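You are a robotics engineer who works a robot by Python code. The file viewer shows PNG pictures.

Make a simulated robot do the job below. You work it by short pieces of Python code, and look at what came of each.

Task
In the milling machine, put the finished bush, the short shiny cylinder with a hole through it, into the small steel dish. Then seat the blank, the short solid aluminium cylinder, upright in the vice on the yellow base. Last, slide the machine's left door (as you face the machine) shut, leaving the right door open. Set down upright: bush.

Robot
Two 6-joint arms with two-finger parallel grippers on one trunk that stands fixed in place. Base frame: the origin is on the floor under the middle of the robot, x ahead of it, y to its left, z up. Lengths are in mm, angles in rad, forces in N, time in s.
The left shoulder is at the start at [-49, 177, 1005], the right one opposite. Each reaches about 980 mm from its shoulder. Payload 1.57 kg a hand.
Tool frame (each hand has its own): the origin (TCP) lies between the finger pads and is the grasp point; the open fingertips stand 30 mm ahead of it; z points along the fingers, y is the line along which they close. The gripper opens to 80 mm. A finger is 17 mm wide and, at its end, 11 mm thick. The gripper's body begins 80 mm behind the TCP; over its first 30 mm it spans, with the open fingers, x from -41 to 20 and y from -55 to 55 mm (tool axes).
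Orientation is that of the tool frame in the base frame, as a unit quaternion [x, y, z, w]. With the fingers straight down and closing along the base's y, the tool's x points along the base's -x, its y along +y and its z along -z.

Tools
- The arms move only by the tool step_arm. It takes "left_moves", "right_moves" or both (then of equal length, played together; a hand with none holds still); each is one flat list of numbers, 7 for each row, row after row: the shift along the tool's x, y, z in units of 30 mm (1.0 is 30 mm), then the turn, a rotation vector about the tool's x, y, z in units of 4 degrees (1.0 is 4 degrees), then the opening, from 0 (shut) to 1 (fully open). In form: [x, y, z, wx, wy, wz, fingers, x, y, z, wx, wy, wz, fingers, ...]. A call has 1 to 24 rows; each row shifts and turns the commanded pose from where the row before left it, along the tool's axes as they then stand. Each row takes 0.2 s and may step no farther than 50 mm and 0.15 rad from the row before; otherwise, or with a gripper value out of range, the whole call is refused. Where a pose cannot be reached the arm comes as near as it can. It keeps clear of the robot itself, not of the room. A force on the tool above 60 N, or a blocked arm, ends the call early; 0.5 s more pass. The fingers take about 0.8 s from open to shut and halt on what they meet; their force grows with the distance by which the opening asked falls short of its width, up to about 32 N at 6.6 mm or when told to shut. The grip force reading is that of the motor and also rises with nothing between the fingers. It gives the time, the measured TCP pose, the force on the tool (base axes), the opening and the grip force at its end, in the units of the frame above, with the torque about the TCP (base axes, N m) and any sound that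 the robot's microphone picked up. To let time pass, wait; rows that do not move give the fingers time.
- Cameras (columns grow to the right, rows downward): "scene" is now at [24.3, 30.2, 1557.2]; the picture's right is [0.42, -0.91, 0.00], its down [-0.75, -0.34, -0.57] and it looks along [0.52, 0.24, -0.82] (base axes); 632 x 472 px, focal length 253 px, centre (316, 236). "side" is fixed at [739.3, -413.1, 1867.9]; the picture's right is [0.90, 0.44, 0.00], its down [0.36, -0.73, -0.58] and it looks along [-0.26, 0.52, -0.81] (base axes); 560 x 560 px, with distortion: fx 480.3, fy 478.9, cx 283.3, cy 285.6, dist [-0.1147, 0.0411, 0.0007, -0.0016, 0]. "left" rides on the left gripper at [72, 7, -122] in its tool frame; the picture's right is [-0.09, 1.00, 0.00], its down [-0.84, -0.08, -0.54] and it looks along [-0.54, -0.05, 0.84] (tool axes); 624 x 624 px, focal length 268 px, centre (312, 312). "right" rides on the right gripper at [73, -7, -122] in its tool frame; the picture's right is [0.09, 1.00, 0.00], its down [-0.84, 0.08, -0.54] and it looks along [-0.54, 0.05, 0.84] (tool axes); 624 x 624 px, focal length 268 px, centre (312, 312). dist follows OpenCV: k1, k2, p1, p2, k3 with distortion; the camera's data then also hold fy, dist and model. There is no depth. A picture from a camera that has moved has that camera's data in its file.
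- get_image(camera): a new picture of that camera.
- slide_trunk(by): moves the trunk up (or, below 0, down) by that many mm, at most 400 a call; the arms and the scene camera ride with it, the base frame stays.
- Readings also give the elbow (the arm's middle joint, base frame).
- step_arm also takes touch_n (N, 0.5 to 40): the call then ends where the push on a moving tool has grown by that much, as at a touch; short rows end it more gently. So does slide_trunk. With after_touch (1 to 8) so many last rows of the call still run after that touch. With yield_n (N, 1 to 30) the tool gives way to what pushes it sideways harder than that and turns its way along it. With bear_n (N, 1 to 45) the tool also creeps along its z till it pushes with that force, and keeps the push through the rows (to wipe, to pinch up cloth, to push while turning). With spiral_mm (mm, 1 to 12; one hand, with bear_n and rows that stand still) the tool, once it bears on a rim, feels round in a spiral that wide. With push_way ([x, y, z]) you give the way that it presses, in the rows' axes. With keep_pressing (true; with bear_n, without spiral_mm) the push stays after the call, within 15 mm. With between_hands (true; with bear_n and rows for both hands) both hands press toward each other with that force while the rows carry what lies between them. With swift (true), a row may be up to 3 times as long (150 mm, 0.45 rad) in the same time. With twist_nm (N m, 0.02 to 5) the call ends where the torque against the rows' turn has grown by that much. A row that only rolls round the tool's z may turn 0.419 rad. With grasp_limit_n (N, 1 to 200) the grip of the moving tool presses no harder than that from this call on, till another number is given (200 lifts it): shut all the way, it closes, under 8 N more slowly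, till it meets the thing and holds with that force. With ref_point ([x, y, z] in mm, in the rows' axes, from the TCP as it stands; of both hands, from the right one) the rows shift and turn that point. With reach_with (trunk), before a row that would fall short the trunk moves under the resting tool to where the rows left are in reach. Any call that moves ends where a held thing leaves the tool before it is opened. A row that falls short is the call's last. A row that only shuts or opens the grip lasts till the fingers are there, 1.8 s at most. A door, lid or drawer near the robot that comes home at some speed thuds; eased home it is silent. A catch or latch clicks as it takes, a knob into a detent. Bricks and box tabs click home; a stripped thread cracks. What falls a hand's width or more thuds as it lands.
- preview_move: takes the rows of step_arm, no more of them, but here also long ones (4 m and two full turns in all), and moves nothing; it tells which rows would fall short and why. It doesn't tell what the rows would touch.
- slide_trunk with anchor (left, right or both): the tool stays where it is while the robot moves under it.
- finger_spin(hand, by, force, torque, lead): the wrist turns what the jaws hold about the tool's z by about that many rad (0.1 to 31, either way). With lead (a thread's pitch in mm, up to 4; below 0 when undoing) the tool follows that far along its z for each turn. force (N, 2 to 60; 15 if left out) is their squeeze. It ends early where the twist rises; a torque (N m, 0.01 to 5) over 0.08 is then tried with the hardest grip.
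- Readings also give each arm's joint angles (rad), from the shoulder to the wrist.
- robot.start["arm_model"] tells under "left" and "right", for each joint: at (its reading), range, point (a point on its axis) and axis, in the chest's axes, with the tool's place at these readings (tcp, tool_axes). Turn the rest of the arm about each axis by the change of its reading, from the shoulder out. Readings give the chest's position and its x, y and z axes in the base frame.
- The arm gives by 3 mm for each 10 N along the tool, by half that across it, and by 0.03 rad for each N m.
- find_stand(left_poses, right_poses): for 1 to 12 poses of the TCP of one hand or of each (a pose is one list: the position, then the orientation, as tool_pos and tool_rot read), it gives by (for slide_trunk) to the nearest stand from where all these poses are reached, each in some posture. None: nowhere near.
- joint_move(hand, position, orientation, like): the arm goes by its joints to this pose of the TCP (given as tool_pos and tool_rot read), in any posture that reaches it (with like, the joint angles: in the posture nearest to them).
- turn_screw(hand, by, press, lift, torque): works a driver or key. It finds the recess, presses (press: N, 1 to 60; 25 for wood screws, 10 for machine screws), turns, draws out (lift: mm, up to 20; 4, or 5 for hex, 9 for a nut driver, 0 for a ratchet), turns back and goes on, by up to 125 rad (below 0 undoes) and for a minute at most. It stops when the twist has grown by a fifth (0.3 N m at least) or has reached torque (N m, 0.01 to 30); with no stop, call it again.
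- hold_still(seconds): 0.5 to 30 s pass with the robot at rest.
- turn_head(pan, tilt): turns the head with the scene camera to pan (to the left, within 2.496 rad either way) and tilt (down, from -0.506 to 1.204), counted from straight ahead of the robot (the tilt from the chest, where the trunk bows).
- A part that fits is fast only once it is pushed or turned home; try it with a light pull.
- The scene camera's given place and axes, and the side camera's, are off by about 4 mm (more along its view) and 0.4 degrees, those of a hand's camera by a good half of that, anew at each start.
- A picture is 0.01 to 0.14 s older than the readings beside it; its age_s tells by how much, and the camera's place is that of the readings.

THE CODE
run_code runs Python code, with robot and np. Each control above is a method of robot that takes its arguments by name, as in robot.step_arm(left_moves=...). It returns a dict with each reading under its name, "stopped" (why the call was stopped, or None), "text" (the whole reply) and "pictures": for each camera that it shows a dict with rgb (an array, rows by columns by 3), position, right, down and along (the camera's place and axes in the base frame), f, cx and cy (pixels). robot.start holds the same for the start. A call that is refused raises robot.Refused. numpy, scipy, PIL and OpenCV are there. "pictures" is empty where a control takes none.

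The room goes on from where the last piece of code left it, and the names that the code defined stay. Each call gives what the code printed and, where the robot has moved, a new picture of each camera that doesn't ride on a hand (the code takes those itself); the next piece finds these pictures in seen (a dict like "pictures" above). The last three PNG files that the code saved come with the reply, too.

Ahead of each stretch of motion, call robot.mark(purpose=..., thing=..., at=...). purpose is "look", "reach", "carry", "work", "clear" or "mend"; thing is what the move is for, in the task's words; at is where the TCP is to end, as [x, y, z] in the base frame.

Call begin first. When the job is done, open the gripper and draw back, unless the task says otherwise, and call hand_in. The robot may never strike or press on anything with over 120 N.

Request:
begin()

```text
The code runs in /workdir/runs/start0.
time: 0.0
left_tool_pos: [300.5, 285.9, 1363.1]
left_tool_rot: [0.0, 1.0, 0.0, 0.0]
left_contact_force: [-0.1, -0.1, -0.7]
left_wrist_torque: [-0.01, 0.0, -0.02]
left_finger_gap: 80.0
left_finger_force: 0.1
left_joint angles: [0.38, 0.115, 0.0, 0.499, 0.049, 1.449, -0.384]
left_elbow: [33.1, 190.3, 1337.5]
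right_tool_pos: [411.0, -34.7, 1307.0]
right_tool_rot: [0.0, 1.0, 0.001, 0.0]
right_contact_force: [0.0, -0.4, 0.3]
right_wrist_torque: [-0.02, -0.02, 0.0]
right_finger_gap: 80.2
right_finger_force: 0.0
right_joint angles: [-0.347, 0.424, 0.0, 0.574, -0.044, 1.445, 0.349]
right_elbow: [123.0, -127.9, 1296.7]
trunk travel left (down, up): [-286.0, 42.0]
chest position: [-78.6, 0.3, 1008.4]
chest axes: [[0.9914, 0.0, -0.1312], [0.0, 1.0, 0.0], [0.1312, 0.0, 0.9914]]
head pan, tilt: [0.431, 0.965]
at 0 s; pictures: scene, side
```

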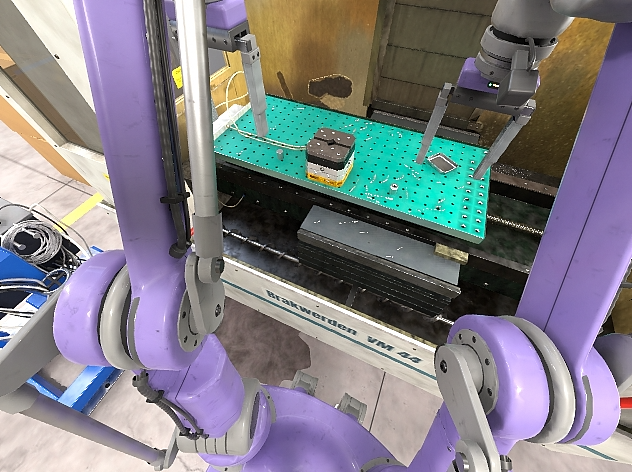

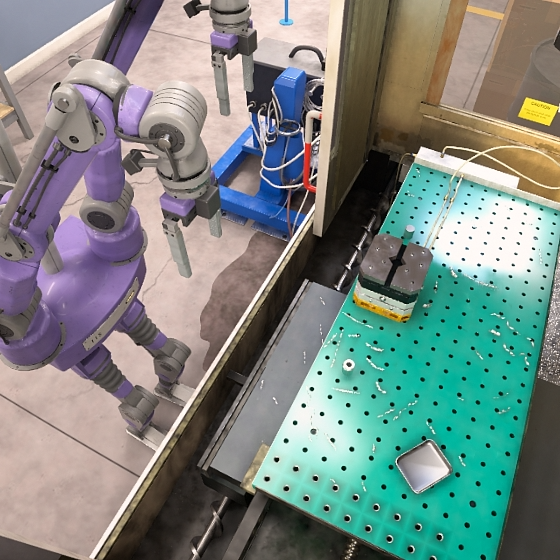

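```python
from PIL import Image
import cv2
print(robot.start.keys())
print(robot.start['text'])
print(robot.start['arm_model'])
P0=robot.start['pictures']
for k,v in P0.items(): print(k,{a:b for a,b in v.items() if a!='rgb'})
def crop(p,box,s,name):
    im=Image.fromarray(p['rgb']).crop(box); im=im.resize((im.width*s,im.height*s),Image.BICUBIC); im.save(name)
crop(P0['side'],(300,180,500,520),4,'a.png')
crop(P0['scene'],(210,80,510,260),4,'b.png')
l=robot.get_image(camera='left'); r=robot.get_image(camera='right')
print(l.keys(), l['text'])
L0=l['pictures']['left'];R0=r['pictures']['right']
Image.fromarray(np.hstack([L0['rgb'],R0['rgb']])).save('c.png')
```

```text
dict_keys(['stopped', 'text', 'time', 'left_tool_pos', 'left_tool_rot', 'left_contact_force', 'left_wrist_torque', 'left_finger_gap', 'left_finger_force', 'left_joint angles', 'left_elbow', 'right_tool_pos', 'right_tool_rot', 'right_contact_force', 'right_wrist_torque', 'right_finger_gap', 'right_finger_force', 'right_joint angles', 'right_elbow', 'trunk travel left (down, up)', 'chest position', 'chest axes', 'head pan, tilt', 'pictures', 'arm_model'])
time: 0.0
left_tool_pos: [300.5, 285.9, 1363.1]
left_tool_rot: [0.0, 1.0, 0.0, 0.0]
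left_contact_force: [-0.1, -0.1, -0.7]
left_wrist_torque: [-0.01, 0.0, -0.02]
left_finger_gap: 80.0
left_finger_force: 0.1
left_joint angles: [0.38, 0.115, 0.0, 0.499, 0.049, 1.449, -0.384]
left_elbow: [33.1, 190.3, 1337.5]
right_tool_pos: [411.0, -34.7, 1307.0]
right_tool_rot: [0.0, 1.0, 0.001, 0.0]
right_contact_force: [0.0, -0.4, 0.3]
right_wrist_torque: [-0.02, -0.02, 0.0]
right_finger_gap: 80.2
right_finger_force: 0.0
right_joint angles: [-0.347, 0.424, 0.0, 0.574, -0.044, 1.445, 0.349]
right_elbow: [123.0, -127.9, 1296.7]
trunk travel left (down, up): [-286.0, 42.0]
chest position: [-78.6, 0.3, 1008.4]
chest axes: [[0.9914, 0.0, -0.1312], [0.0, 1.0, 0.0], [0.1312, 0.0, 0.9914]]
head pan, tilt: [0.431, 0.965]
{'left': {'at': [0.38135, 0.11572, 0.0, 0.49864, 0.04922, 1.44862, -0.38432], 'range': [[-2.25147, 2.25147], [-0.90757, 1.46608], [0.0, 0.0], [0.48869, 2.9147], [-2.86234, 2.86234], [-2.00713, 2.00713], [-3.00197, 3.00197]], 'point': [[30.0, 176.6, -161.9], [30.0, 176.6, 0.0], [41.0, 181.0, 102.3], [66.8, 191.3, 340.9], [207.4, 247.7, 619.1], [300.2, 284.9, 619.1], [308.7, 284.9, 554.7]], 'axis': [[0.0, 0.0, 1.0], [0.0, 0.0, 0.0], [0.0, 0.0, 0.0], [0.0, 0.0, 0.0], [-0.9282, -0.3721, 0.0], [-0.3717, 0.9271, -0.0492], [-0.1312, 0.0, 0.9914]], 'slides': [False, False, False, False, False, False, False], 'tcp': [329.1, 284.9, 401.0], 'tool_axes': [[-0.9914, 0.0, -0.1312], [0.0, 1.0, 0.0], [0.1312, 0.0, -0.9914]]}, 'right': {'at': [-0.34767, 0.42342, 0.0, 0.57369, -0.04346, 1.44583, 0.34941], 'range': [[-2.25147, 2.25147], [-0.90757, 1.46608], [0.0, 0.0], [0.48869, 2.9147], [-2.86234, 2.86234], [-2.00713, 2.00713], [-3.00197, 3.00197]], 'point': [[30.0, -176.6, -161.9], [30.0, -176.6, 0.0], [69.8, -162.1, 93.9], [162.6, -128.5, 312.9], [324.2, -70.0, 579.0], [418.2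, -35.9, 579.0], [426.8, -35.8, 514.6]], 'axis': [[0.0, 0.0, -1.0], [0.0, 0.0, 0.0], [0.0, 0.0, 0.0], [0.0, 0.0, 0.0], [0.9402, 0.3407, 0.0], [-0.3404, 0.9393, -0.0435], [0.1319, 0.0019, -0.9913]], 'slides': [False, False, False, False, False, False, False], 'tcp': [447.2, -35.5, 360.9], 'tool_axes': [[-0.9913, -0.0008, -0.1319], [-0.0011, 1.0, 0.0018], [0.1319, 0.0019, -0.9913]]}}
scene {'position': array([  24.3,   30.2, 1557.2]), 'right': array([ 0.418 , -0.9085,  0.    ]), 'down': array([-0.7472, -0.3438, -0.5687]), 'along': array([ 0.5167,  0.2377, -0.8225]), 'f': 253.2, 'cx': 316.0, 'cy': 236.0, 'age_s': 0.123}
right {'position': array([ 338.9,  -41.7, 1429.7]), 'right': array([-0.0915,  0.9958,  0.0019]), 'down': array([0.8371, 0.076 , 0.5418]), 'along': array([ 0.5394,  0.0512, -0.8406]), 'f': 268.1, 'cx': 312.0, 'cy': 312.0, 'age_s': 0.119}
left {'position': array([ 226.7,  291.3, 1483.4]), 'right': array([0.0923, 0.9957, 0.0012]), 'down': array([ 0.8369, -0.0782,  0.5418]), 'along': array([ 0.5395, -0.049 , -0.8405]), 'f': 268.1, 'cx': 312.0, 'cy': 312.0, 'age_s': 0.093}
side {'position': array([ 739.3, -413.1, 1867.9]), 'right': array([0.8967, 0.4427, 0.    ]), 'down': array([ 0.3601, -0.7293, -0.5818]), 'along': array([-0.2576,  0.5216, -0.8134]), 'f': 480.3, 'cx': 283.3, 'cy': 285.6, 'fy': 478.9, 'dist': array([-0.1147,  0.0411,  0.0007, -0.0016,  0.    ]), 'model': 'radial', 'age_s': 0.093}
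dict_keys(['stopped', 'text', 'taken', 'pictures']) taken
at 0 s; pictures: a.png, b.png, c.png
```

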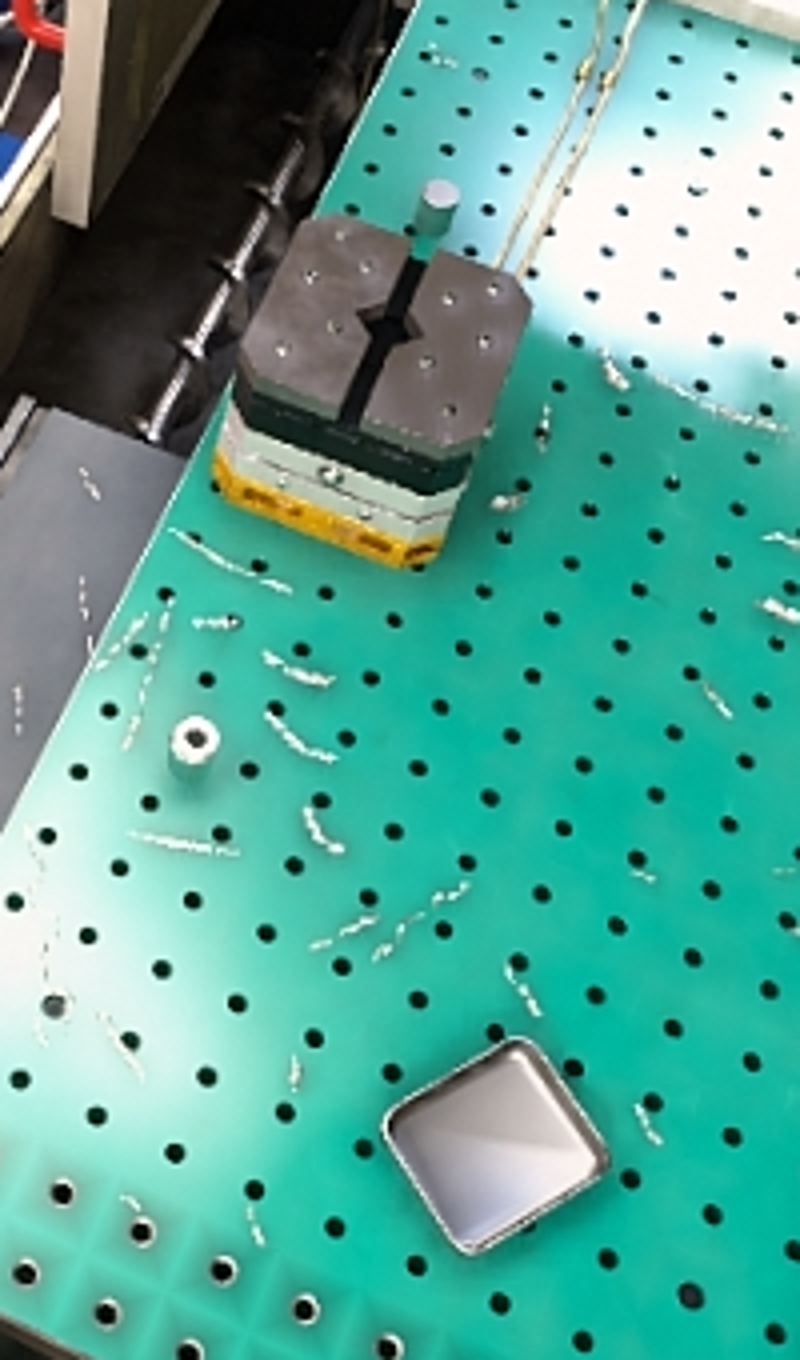

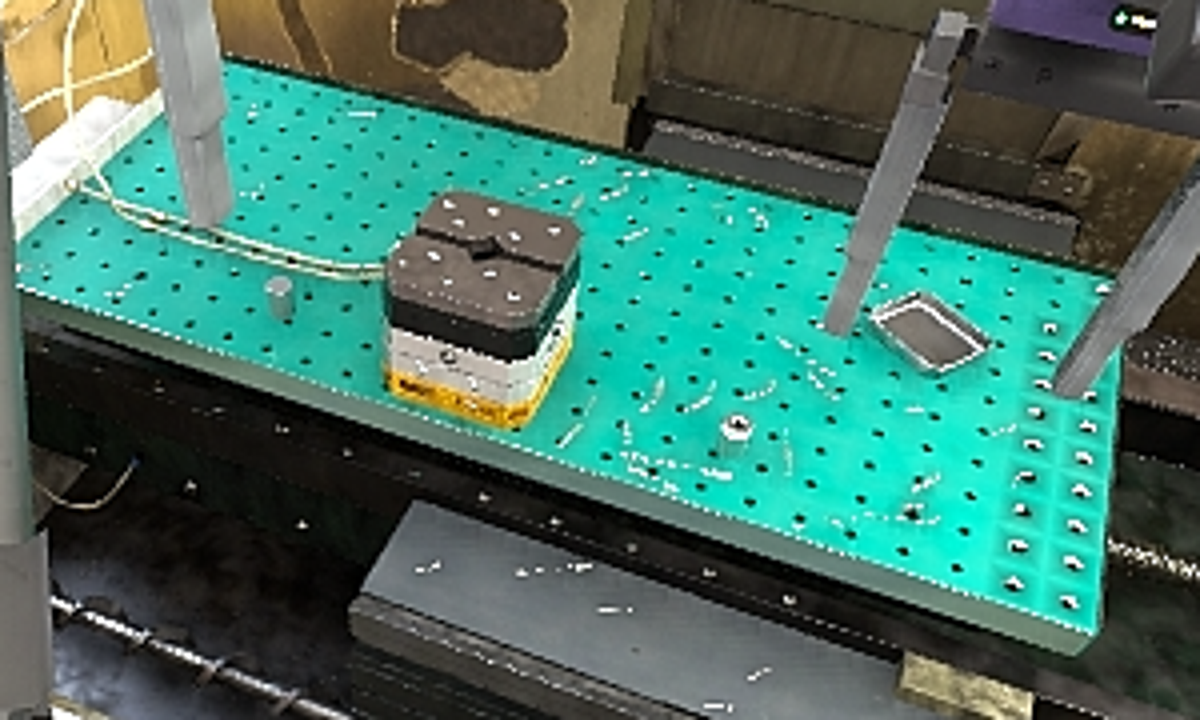

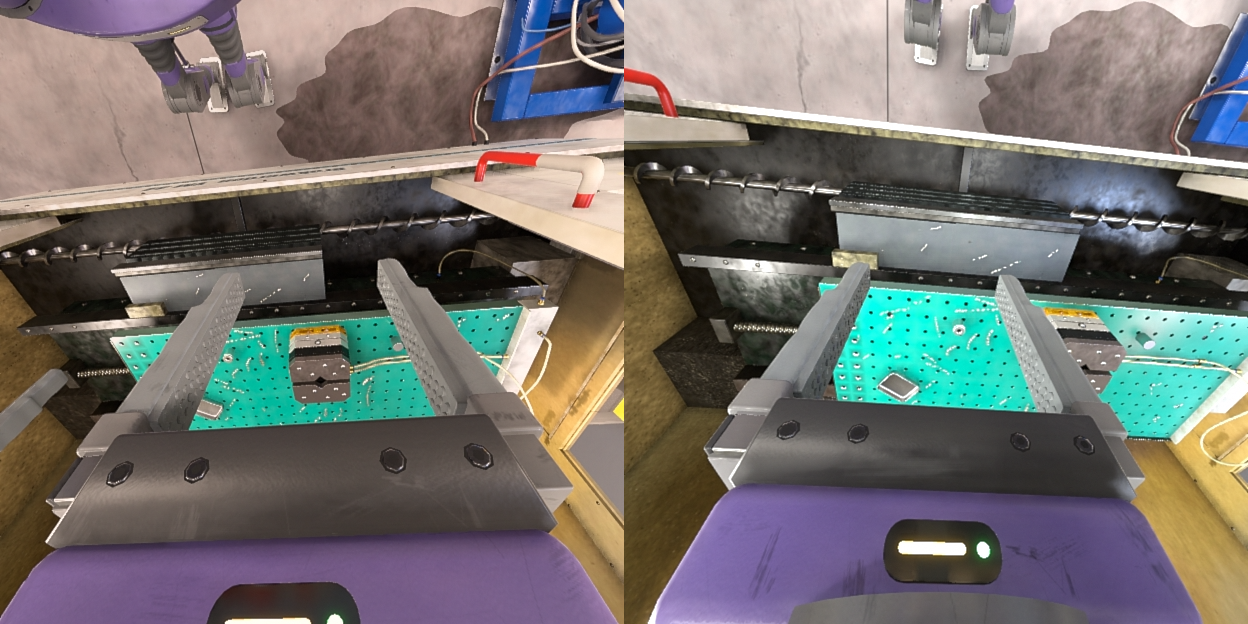

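```python
def crop(p,box,s,name):
    im=Image.fromarray(p['rgb']).crop(box); im=im.resize((im.width*s,im.height*s),Image.BICUBIC); im.save(name)
crop(L0,(180,290,440,440),5,'a.png')
crop(R0,(230,280,560,420),4,'b.png')
crop(P0['side'],(270,0,420,260),4,'c.png')
```

```text
at 0 s; pictures: a.png, b.png, c.png
```

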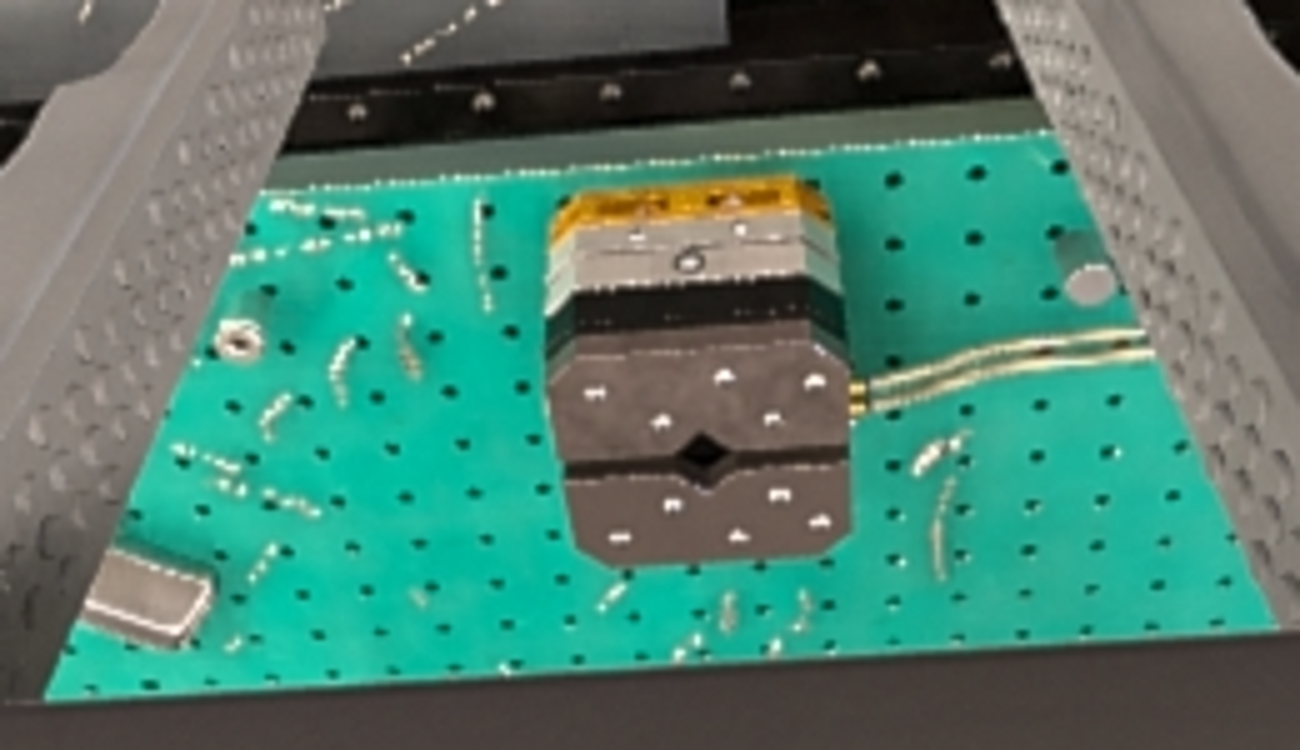

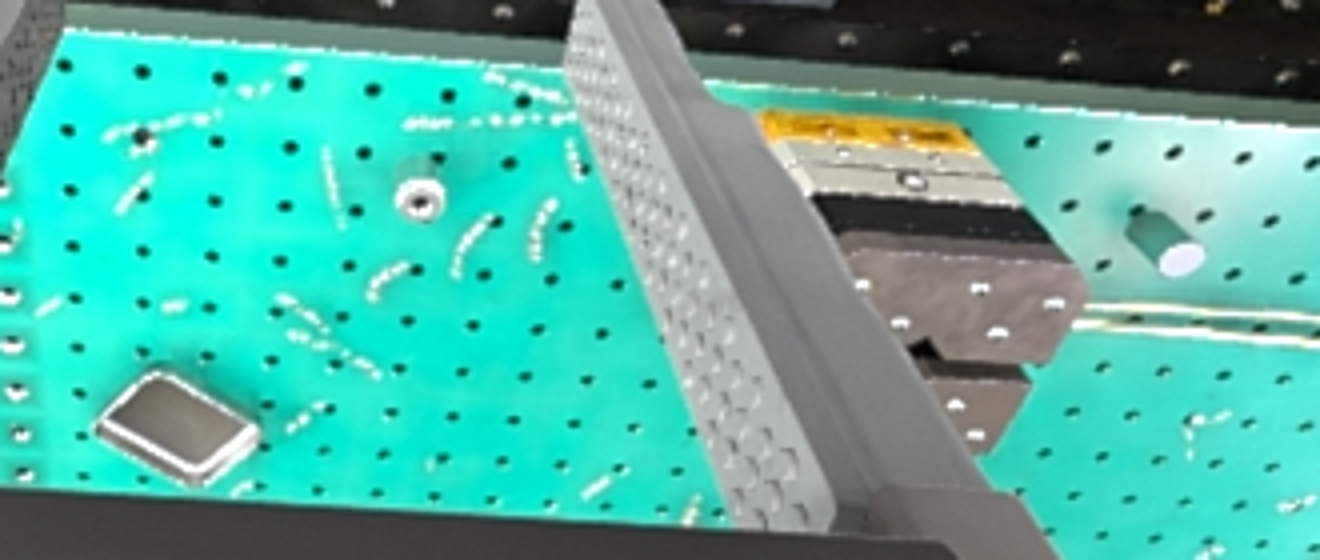

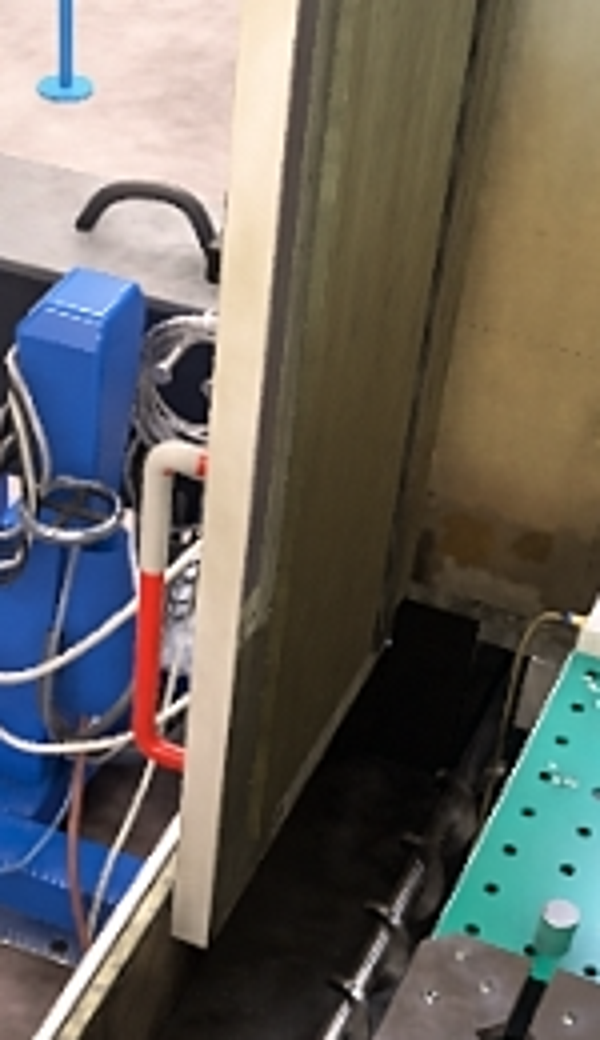

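```python
from scipy.spatial.transform import Rotation as Rot
from scipy.optimize import least_squares
def ray(p,uv):
    u,v=uv
    if 'dist' in p:
        K=np.array([[p['f'],0,p['cx']],[0,p['fy'],p['cy']],[0,0,1]])
        x,y=cv2.undistortPoints(np.array([[[u,v]]],float),K,np.array(p['dist']))[0,0]
    else: x=(u-p['cx'])/p['f']; y=(v-p['cy'])/p['f']
    d=p['along']+x*p['right']+y*p['down']; return np.array(p['position'],float),d/np.linalg.norm(d)
def proj(p,X):
    X=np.atleast_2d(np.array(X,float))-p['position']
    c=np.stack([X@p['right'],X@p['down'],X@p['along']],1)
    if 'dist' in p:
        K=np.array([[p['f'],0,p['cx']],[0,p['fy'],p['cy']],[0,0,1]])
        o=cv2.projectPoints(c,np.zeros(3),np.zeros(3),K,np.array(p['dist']))[0][:,0]
    else: o=np.stack([p['cx']+p['f']*c[:,0]/c[:,2],p['cy']+p['f']*c[:,1]/c[:,2]],1)
    return o if len(o)>1 else o[0]
def tri(obs):
    A=np.zeros((3,3));b=np.zeros(3)
    for p,uv in obs:
        o,d=ray(p,uv);M=np.eye(3)-np.outer(d,d);A+=M;b+=M@o
    X=np.linalg.solve(A,b)
    return X.round(1),[np.round(proj(p,X)-uv,1).tolist() for p,uv in obs]
def onz(p,uv,z):
    o,d=ray(p,uv);return o+d*(z-o[2])/d[2]
S0=P0['side'];C0=P0['scene']
# crop px -> image px (pixel centre convention: continuous coords)
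cs=lambda x,y:(300+x/4,180+y/4); cc=lambda x,y:(210+x/4,80+y/4); cl=lambda x,y:(180+x/5,290+y/5); cr=lambda x,y:(230+x/4,280+y/4)
for off in (0,.5):
  f=lambda a:np.array(a)-off
  print('bush top',tri([(S0,f(cs(195,739))),(C0,f(cc(736,427))),(L0,f(cl(239,340))),(R0,f(cr(420,200)))]))
  print('blank top',tri([(S0,f(cs(440,194))),(C0,f(cc(278,286))),(L0,f(cl(1090,285))),(R0,f(cr(1181,259)))]))
  print('vice',tri([(S0,f(cs(390,324))),(C0,f(cc(484,248))),(L0,f(cl(705,461)))]))
  print('dish',tri([(S0,f(cs(497,1145))),(C0,f(cc(929,330))),(R0,f(cr(178,429)))]))
print('plate corner',tri([(S0,(253,486)),(C0,cc(1098,632)),(L0,(111,338)),(R0,(820.5-624,290))]))
cd=lambda x,y:(270+x/4,y/4)
print('handle top bend',tri([(S0,cd(158,458)),(L0,(595,165))]))
print('handle bottom bend',tri([(S0,cd(146,748)),(L0,(485,157))]))
print('handle red/white',tri([(S0,cd(152,572)),(L0,(537,160))]))
print('door corner bottom outer',tri([(S0,cd(173,937)),(L0,(432,178))]))
print('door corner bottom inner',tri([(S0,cd(207,947)),(L0,(433,188))]))
crop(L0,(400,110,624,300),5,'a.png')
crop(R0,(0,40,220,220),5,'b.png')
crop(C0,(0,0,260,300),4,'c.png')
```

```text
bush top (array([667. ,  41.2, 978.8]), [[1.0, -1.3], [2.8, 0.8], [1.1, -0.4], [1.7, -0.4]])
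blank top (array([668.2, 461.9, 979.2]), [[1.6, -0.9], [2.3, 0.9], [0.1, -1.0], [3.4, -0.6]])
vice (array([ 676.6,  272.2, 1068.8]), [[0.8, -2.0], [1.8, 0.9], [1.0, -0.8]])
dish (array([874.4, -82.7, 961. ]), [[1.8, -1.8], [2.2, 1.3], [1.8, 0.0]])
bush top (array([665.4,  41.3, 980.1]), [[0.9, -1.4], [3.3, 1.3], [1.3, -0.0], [2.4, -0.2]])
blank top (array([666.7, 461.2, 980.4]), [[1.5, -0.7], [2.7, 1.4], [0.5, -0.6], [4.4, -0.3]])
vice (array([ 674.9,  272.2, 1070.2]), [[0.7, -2.2], [2.1, 1.3], [1.4, -0.3]])
dish (array([873.1, -82.3, 962. ]), [[1.9, -1.9], [2.6, 1.8], [2.4, 0.5]])
plate corner (array([ 604. , -249. ,  951.3]), [[3.7, -2.3], [3.2, 0.6], [1.6, 1.6], [-0.7, -4.6]])
handle top bend (array([ 290.1,  668.7, 1068.4]), [[0.7, -0.9], [-2.7, -1.1]])
handle bottom bend (array([292.9, 670.4, 791.5]), [[1.1, -0.8], [-1.6, -1.3]])
handle red/white (array([290.2, 662.8, 970. ]), [[0.1, -0.1], [-0.3, -0.2]])
door corner bottom outer (array([347.6, 620. , 636.9]), [[1.0, -0.5], [-1.1, -1.0]])
door corner bottom inner (array([375.8, 629.9, 628.3]), [[1.1, -0.6], [-1.1, -1.0]])
at 0 s; pictures: a.png, b.png, c.png
```

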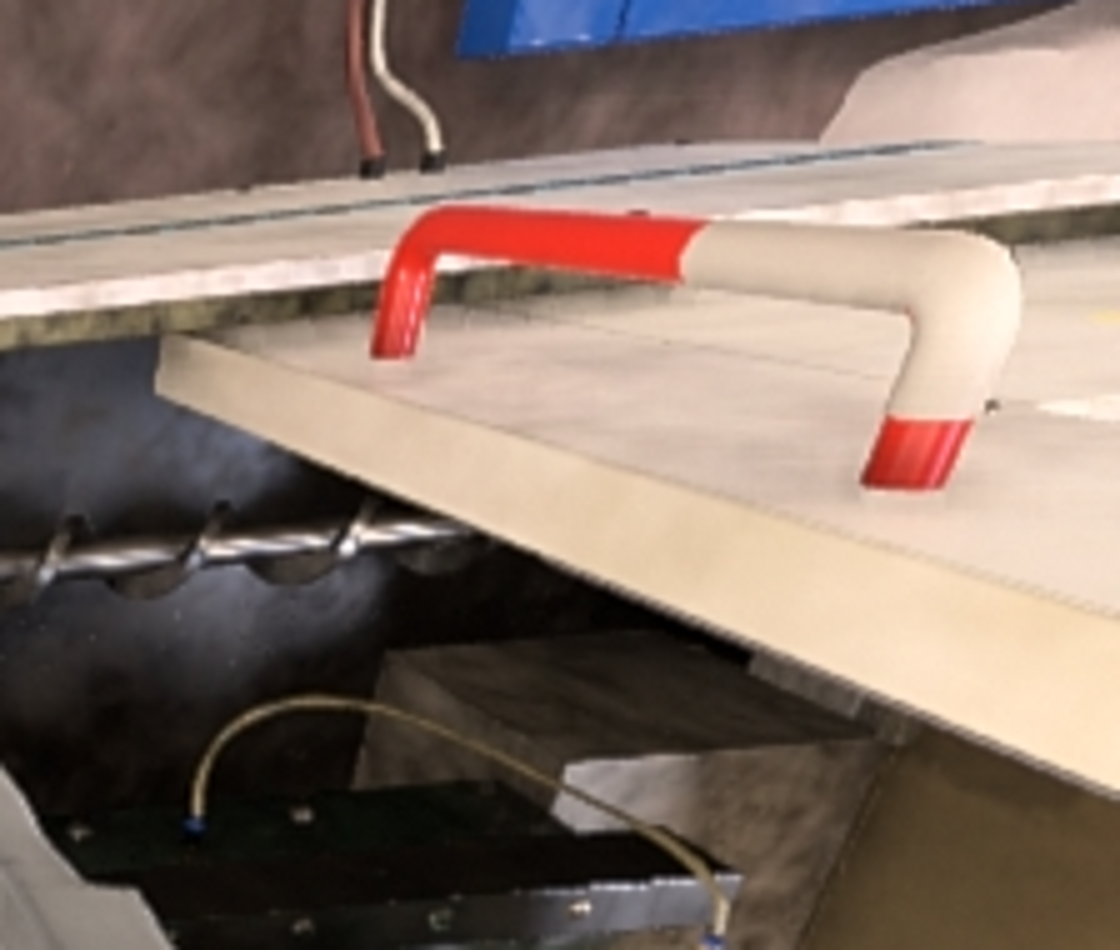

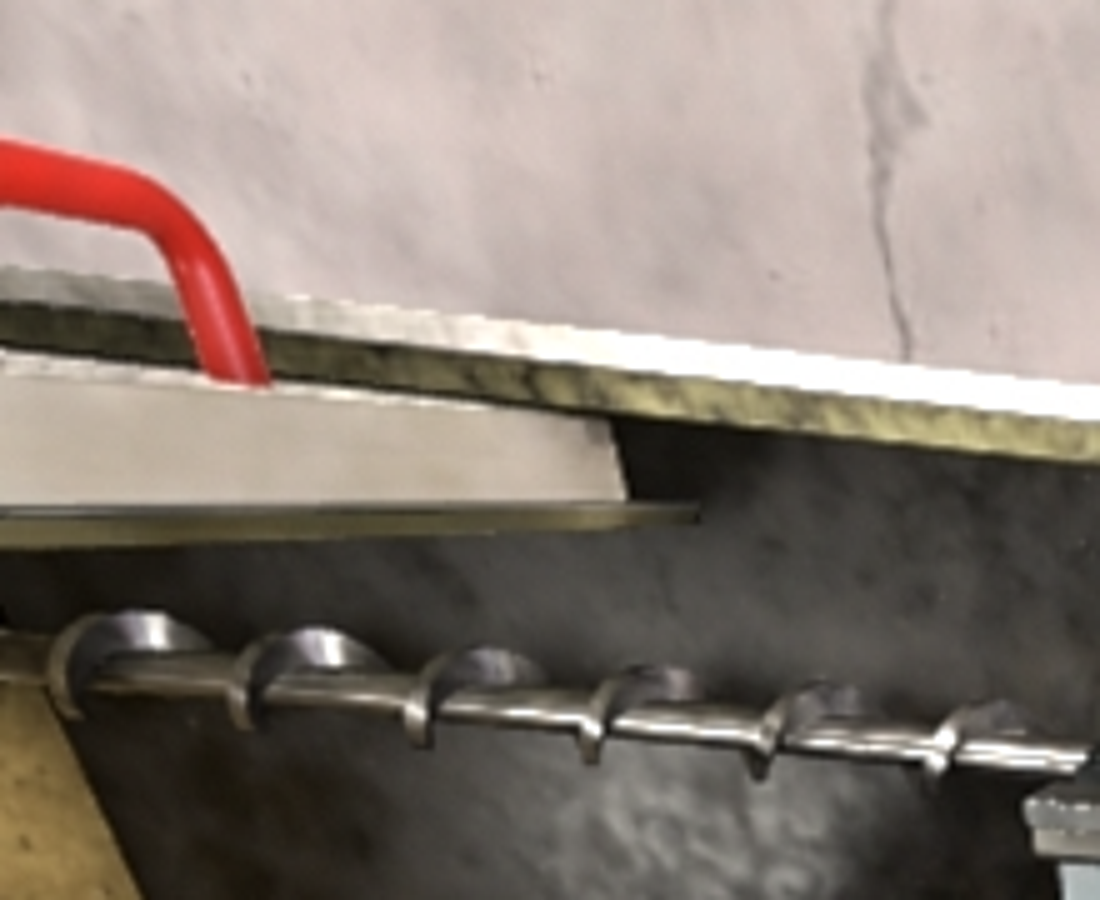

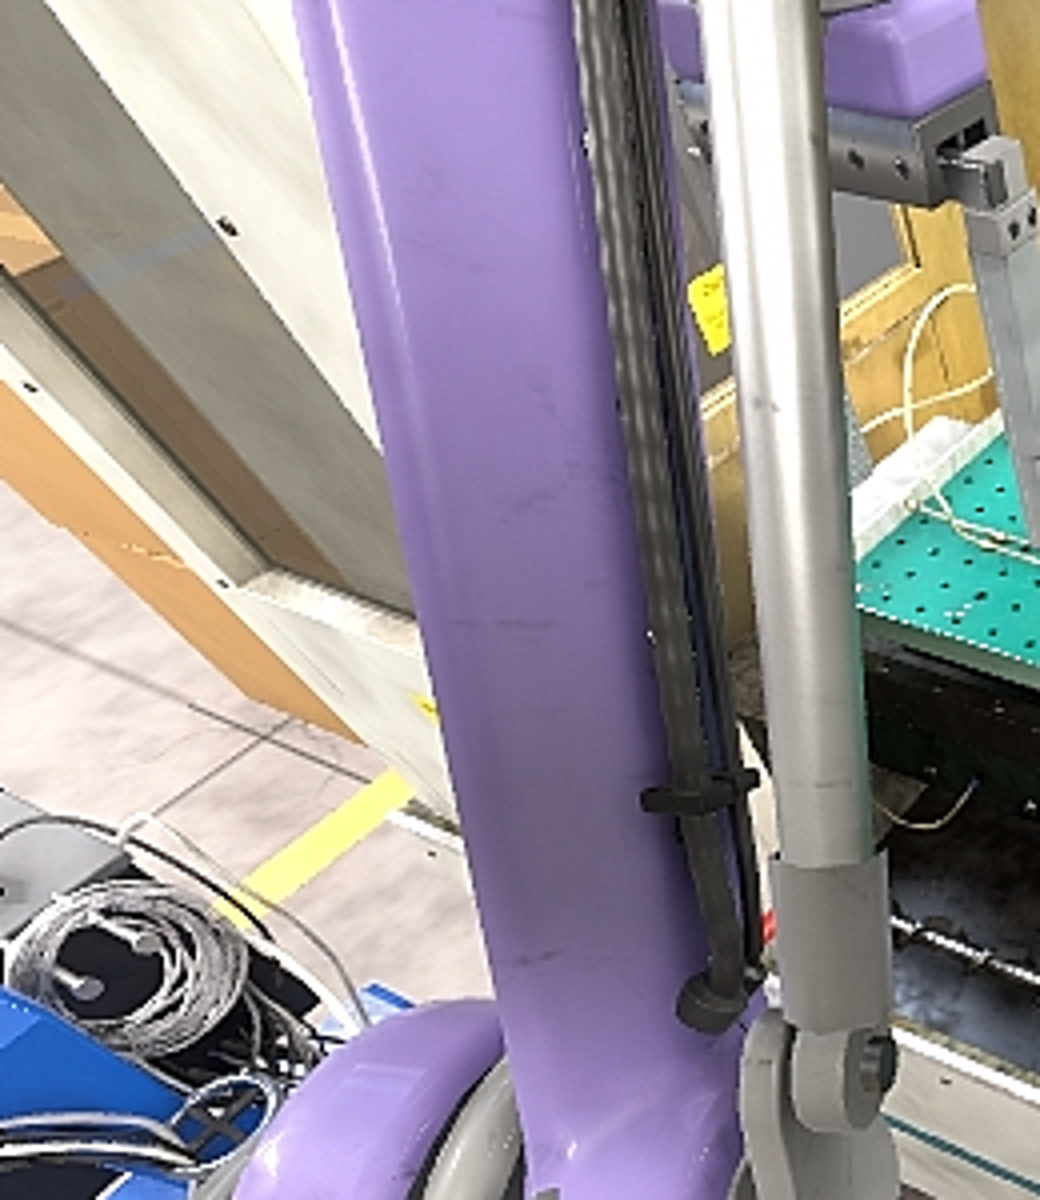

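```python
Rd=Rot.from_quat([0,1,0,0])
def ori(yaw=0,tilt=0,roll=0):
    # yaw: about base z (deg), tilt: fingers lean forward (deg), roll about tool z
    return Rot.from_euler('z',yaw,degrees=True)*Rot.from_euler('y',-tilt,degrees=True)*Rd*Rot.from_euler('z',roll,degrees=True)
def pose(p,R): return [float(x) for x in p]+[float(x) for x in R.as_quat()]
print(ori(0,30).as_matrix().round(2))
for t in (0,10,20,30,40,50):
    try:
        r=robot.find_stand(right_poses=[pose([667,41,980],ori(15,t)),pose([874,-83,985],ori(5,t)),pose([874,-83,1040],ori(5,t))]); print('R',t,r['text'])
    except Exception as e: print(e)
    try:
        r=robot.find_stand(left_poses=[pose([668,462,985],ori(20,t)),pose([676,272,1090],ori(5,t)),pose([676,272,1150],ori(5,t))]); print('L',t,r['text'])
    except Exception as e: print(e)
for X in ([800,130,1400],[800,130,1500],[900,130,1400],[900,130,1300],[700,272,1500],[800,272,1500],[850,0,1300]): print(X,proj(S0,X),proj(C0,X))
```

```text
[[-0.87  0.    0.5 ]
 [ 0.    1.    0.  ]
 [-0.5   0.   -0.87]]
R 0 by: None
L 0 by: None
R 10 by: None
L 10 by: None
R 20 by: None
L 20 by: None
R 30 by: None
L 30 by: 0.0
R 40 by: None
L 40 by: 0.0
R 50 by: None
L 50 by: 0.0
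[800, 130, 1400] [495.90485606 212.28452123] [422.7867231   -3.80035314]
[800, 130, 1500] [523.55628533 155.43460461] [441.41203852 -76.16033985]
[900, 130, 1400] [567.58280746 237.03548106] [431.15359865 -14.58266234]
[900, 130, 1300] [536.99384926 280.55747326] [417.38192153  36.32279928]
[700, 272, 1500] [468.74671272  78.63868389] [351.0323672  -74.03289725]
[800, 272, 1500] [538.11902318  98.16507365] [368.39466274 -79.77116952]
[850, 0, 1300] [487.27204241 335.43716827] [465.50227428  51.29438819]
at 0 s; pictures: scene, side
```

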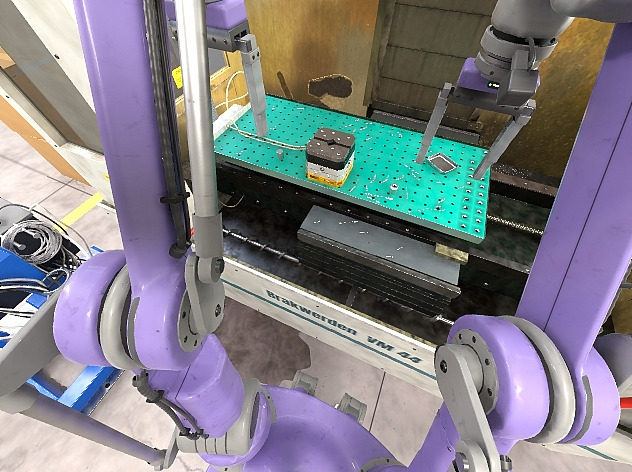

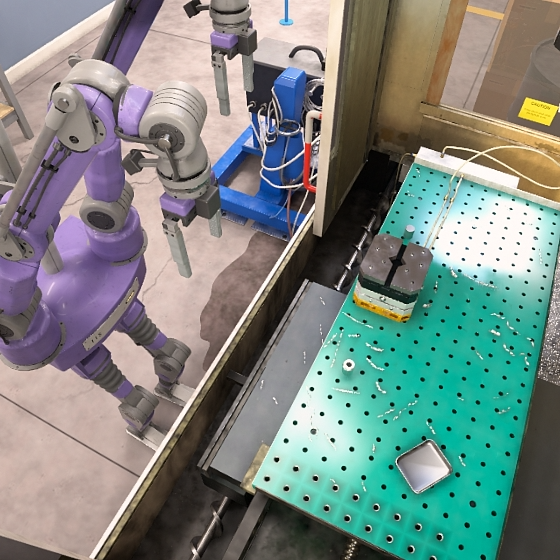

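```python
def fs(hand,poses):
    r=robot.find_stand(**{hand+'_poses':poses}); return r.get('by')
for nm,hand,p,yaw in (('bush','right',[667,41,970],17),('dish','right',[874,-83,975],6),('dish hi','right',[874,-83,1010],6),('dish near','right',[855,-85,990],6),('blank','left',[668,462,970],22),('vice','left',[676,272,1085],7),('vice hi','left',[676,272,1125],7)):
    print(nm,[(t,fs(hand,[pose(p,ori(yaw,t))])) for t in (0,10,15,20,25,30,40,45,50,55,60,65,70,80)])
```

```text
bush [(0, None), (10, None), (15, 0.0), (20, 0.0), (25, 0.0), (30, 0.0), (40, 0.0), (45, 0.0), (50, 0.0), (55, 0.0), (60, 0.0), (65, 0.0), (70, 0.0), (80, 0.0)]
dish [(0, None), (10, None), (15, None), (20, None), (25, None), (30, None), (40, None), (45, None), (50, None), (55, None), (60, None), (65, None), (70, None), (80, 0.0)]
dish hi [(0, None), (10, None), (15, None), (20, None), (25, None), (30, None), (40, None), (45, None), (50, None), (55, None), (60, None), (65, None), (70, None), (80, 0.0)]
dish near [(0, None), (10, None), (15, None), (20, None), (25, None), (30, None), (40, None), (45, None), (50, None), (55, None), (60, None), (65, 0.0), (70, 0.0), (80, 0.0)]
blank [(0, None), (10, None), (15, None), (20, 0.0), (25, 0.0), (30, 0.0), (40, 0.0), (45, 0.0), (50, 0.0), (55, 0.0), (60, 0.0), (65, 0.0), (70, 0.0), (80, 0.0)]
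vice [(0, None), (10, None), (15, None), (20, 0.0), (25, 0.0), (30, 0.0), (40, 0.0), (45, 0.0), (50, 0.0), (55, 0.0), (60, 0.0), (65, 0.0), (70, 0.0), (80, 0.0)]
vice hi [(0, None), (10, None), (15, None), (20, None), (25, 0.0), (30, 0.0), (40, 0.0), (45, 0.0), (50, 0.0), (55, 0.0), (60, 0.0), (65, 0.0), (70, 0.0), (80, 0.0)]
at 0 s; pictures: scene, side
```

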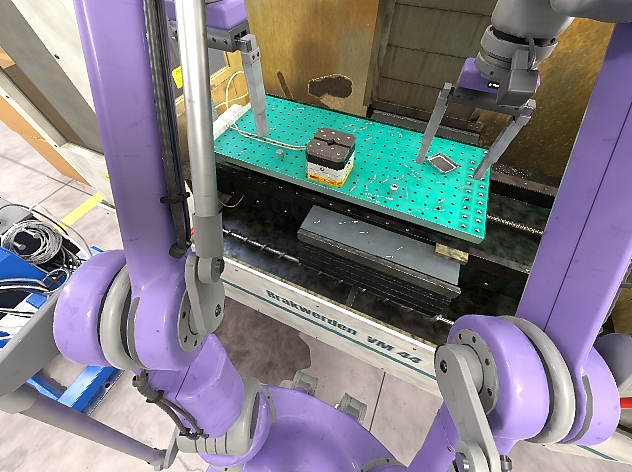

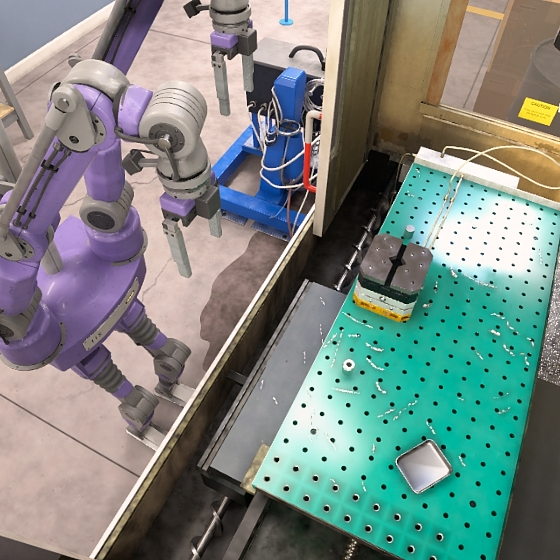

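```python
ST=dict(robot.start)
CMD={h:(np.array(ST[h+'_tool_pos'],float),Rot.from_quat(ST[h+'_tool_rot'])) for h in ('left','right')}
def row(p0,R0_,p1,R1,g):
    return list(R0_.inv().apply(np.array(p1,float)-p0)/30)+list((R0_.inv()*R1).as_rotvec()/np.radians(4))+[g]
def ik(hand,p,R,st=None):
    st=st or ST
    A=np.array(st['chest axes']);c=np.array(st['chest position'])
    pc=A@(np.array(p)-c);M=A@R.as_matrix()
    S=np.array([30,176.6 if hand=='left' else -176.6,0])
    W=pc-220*M[:,2]-S
    az=np.arctan2(W[1],W[0]);r=np.hypot(W[0],W[1])-100;z=W[2];d=np.hypot(r,z)
    a,b=343.2,316.8
    if d>a+b: return dict(d=d)
    th=np.arctan2(r,z);q2=th-np.arccos((a*a+d*d-b*b)/(2*a*d));q4=th+np.arccos((b*b+d*d-a*a)/(2*b*d))
    Ml=Rot.from_euler('z',-az).as_matrix()@M
    zt=Ml[:,2];q6=np.arccos(zt[0]);q5=np.arctan2(zt[1],-zt[2])
    B=Rot.from_euler('x',q5)*Rot.from_euler('y',q6-np.pi/2)*Rd
    q7=(B.inv()*Rot.from_matrix(Ml)).as_rotvec()[2]
    u=np.array([np.cos(az),np.sin(az),0]);E=S+a*(np.sin(q2)*u+[0,0,np.cos(q2)])
    s=1 if hand=='right' else -1
    return dict(d=round(d),q=np.round([-s*az,q2,0,q4,s*q5,q6,s*q7],3).tolist(),elbow=(c+A.T@E).round().tolist(),wrist=(c+A.T@(W+S)).round().tolist())
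for h in CMD: print(ik(h,*CMD[h]),ST[h+'_joint angles'])
for t in (40,45,50,55,60):
    p=[860,-84,995];R=ori(6,t)
    print(t,ik('right',p,R))
    print(robot.preview_move(right_moves=row(*CMD['right'],p,R,1))['text'])
```

```text
{'d': 648, 'q': [0.383, 0.12, 0.0, 0.495, 0.049, 1.449, -0.386], 'elbow': [34.0, 192.0, 1337.0], 'wrist': [301.0, 286.0, 1583.0]} [0.38, 0.115, 0.0, 0.499, 0.049, 1.449, -0.384]
{'d': 657, 'q': [-0.349, 0.408, 0.0, 0.589, -0.043, 1.447, 0.352], 'elbow': [119.0, -130.0, 1300.0], 'wrist': [411.0, -35.0, 1527.0]} [-0.347, 0.424, 0.0, 0.574, -0.044, 1.445, 0.349]
40 {'d': np.float64(694.6736928288664)}
right hand would fall short: row 1 (row 1: the arm is stretched; short by 113.0 mm and 0.14 rad; no clear posture reaches the last pose from here; with reach_with the robot looks for a place from which the rows are in reach)
45 {'d': np.float64(677.8119528549178)}
right hand would fall short: row 1 (row 1: the arm is stretched; short by 49.0 mm and 0.07 rad; no clear posture reaches the last pose from here; it does with the tool turned by [0.052, -0.524, 0.0] rad about the base axes; with reach_with the robot looks for a place from which the rows are in reach)
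50 {'d': np.float64(661.9717356290396)}
every row is in reach
55 {'d': 647, 'q': [-0.103, 1.05, 0.0, 1.442, -0.013, 0.48, -0.001], 'elbow': [267.0, -146.0, 1135.0], 'wrist': [681.0, -103.0, 1121.0]}
every row is in reach
60 {'d': 634, 'q': [-0.103, 0.99, 0.0, 1.552, -0.012, 0.393, -0.002], 'elbow': [259.0, -147.0, 1154.0], 'wrist': [671.0, -104.0, 1105.0]}
every row is in reach
at 0 s; pictures: scene, side
```

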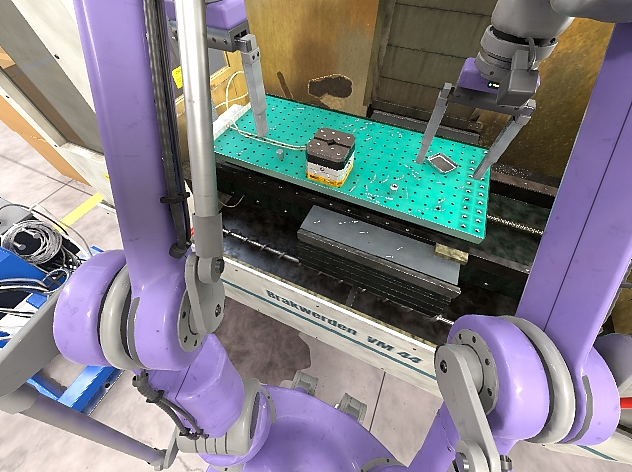

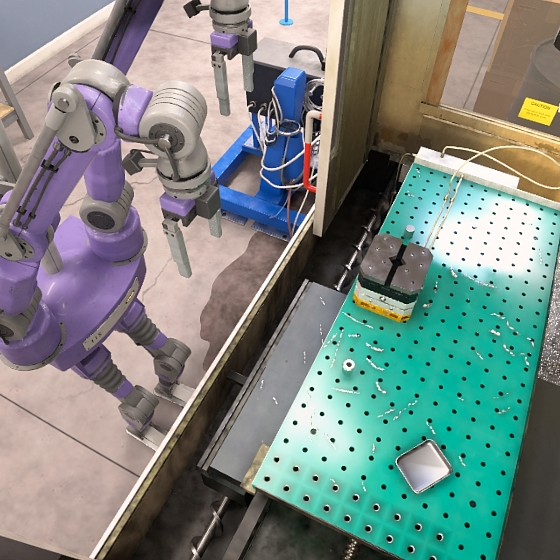

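```python
from scipy import ndimage as ndi
def holes(p,k=9,thr=35,amin=2,amax=80):
    g=p['rgb'][...,1].astype(np.uint8)
    bg=cv2.medianBlur(p['rgb'],2*k+1).astype(float)
    d=bg[...,1]-g
    green=(bg[...,1]-bg[...,0]>25)&(bg[...,1]>120)
    lab,n=ndi.label((d>thr)&green)
    out=[]
    for i,s in enumerate(ndi.find_objects(lab)):
        m=lab[s]==i+1
        if not amin<=m.sum()<=amax: continue
        w=d[s]*m
        if w.max()<55: continue
        y,x=ndi.center_of_mass(w);out.append((x+s[1].start+.5,y+s[0].start+.5))
    return np.array(out)
import matplotlib; matplotlib.use('Agg')
```

```text
Traceback (most recent call last):
  File "code7", line 17, in <module>
    import matplotlib; matplotlib.use('Agg')
    ^^^^^^^^^^^^^^^^^
ModuleNotFoundError: No module named 'matplotlib'
at 0 s; pictures: none, as the robot has not moved
```

```python
cams={'S':S0,'C':C0,'L':L0,'R':R0}
H={k:holes(p) for k,p in cams.items()}
img=np.full((1000,2000,3),255,np.uint8)
for (k,p),col in zip(cams.items(),[(255,0,0),(0,160,0),(0,0,255),(0,0,0)]):
    X=np.array([onz(p,h,950) for h in H[k]]);print(k,len(X))
    for x in X: cv2.circle(img,(int((760-x[1])*1.9),int((x[0]-580)*1.9)),4,col,-1)
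    if k=='S':
        m=(X[:,0]<760)&(abs(X[:,1])<120);print(X[m][:,:2].round())
Image.fromarray(img).save('a.png')
```

```text
S 226
[[ 616.   87.]
 [ 656.   87.]
 [ 710.  109.]
 [ 616.   47.]
 [ 696.   88.]
 [ 664.   52.]
 [ 737.   88.]
 [ 652.   46.]
 [ 664.   31.]
 [ 696.   48.]
 [ 616.    8.]
 [ 737.   47.]
 [ 657.    7.]
 [ 697.    7.]
 [ 617.  -31.]
 [ 657.  -32.]
 [ 736.    8.]
 [ 697.  -32.]
 [ 737.  -32.]
 [ 697.  -72.]
 [ 737.  -72.]
 [ 697. -112.]
 [ 737. -112.]]
C 271
L 140
R 169
at 0 s; pictures: a.png
```

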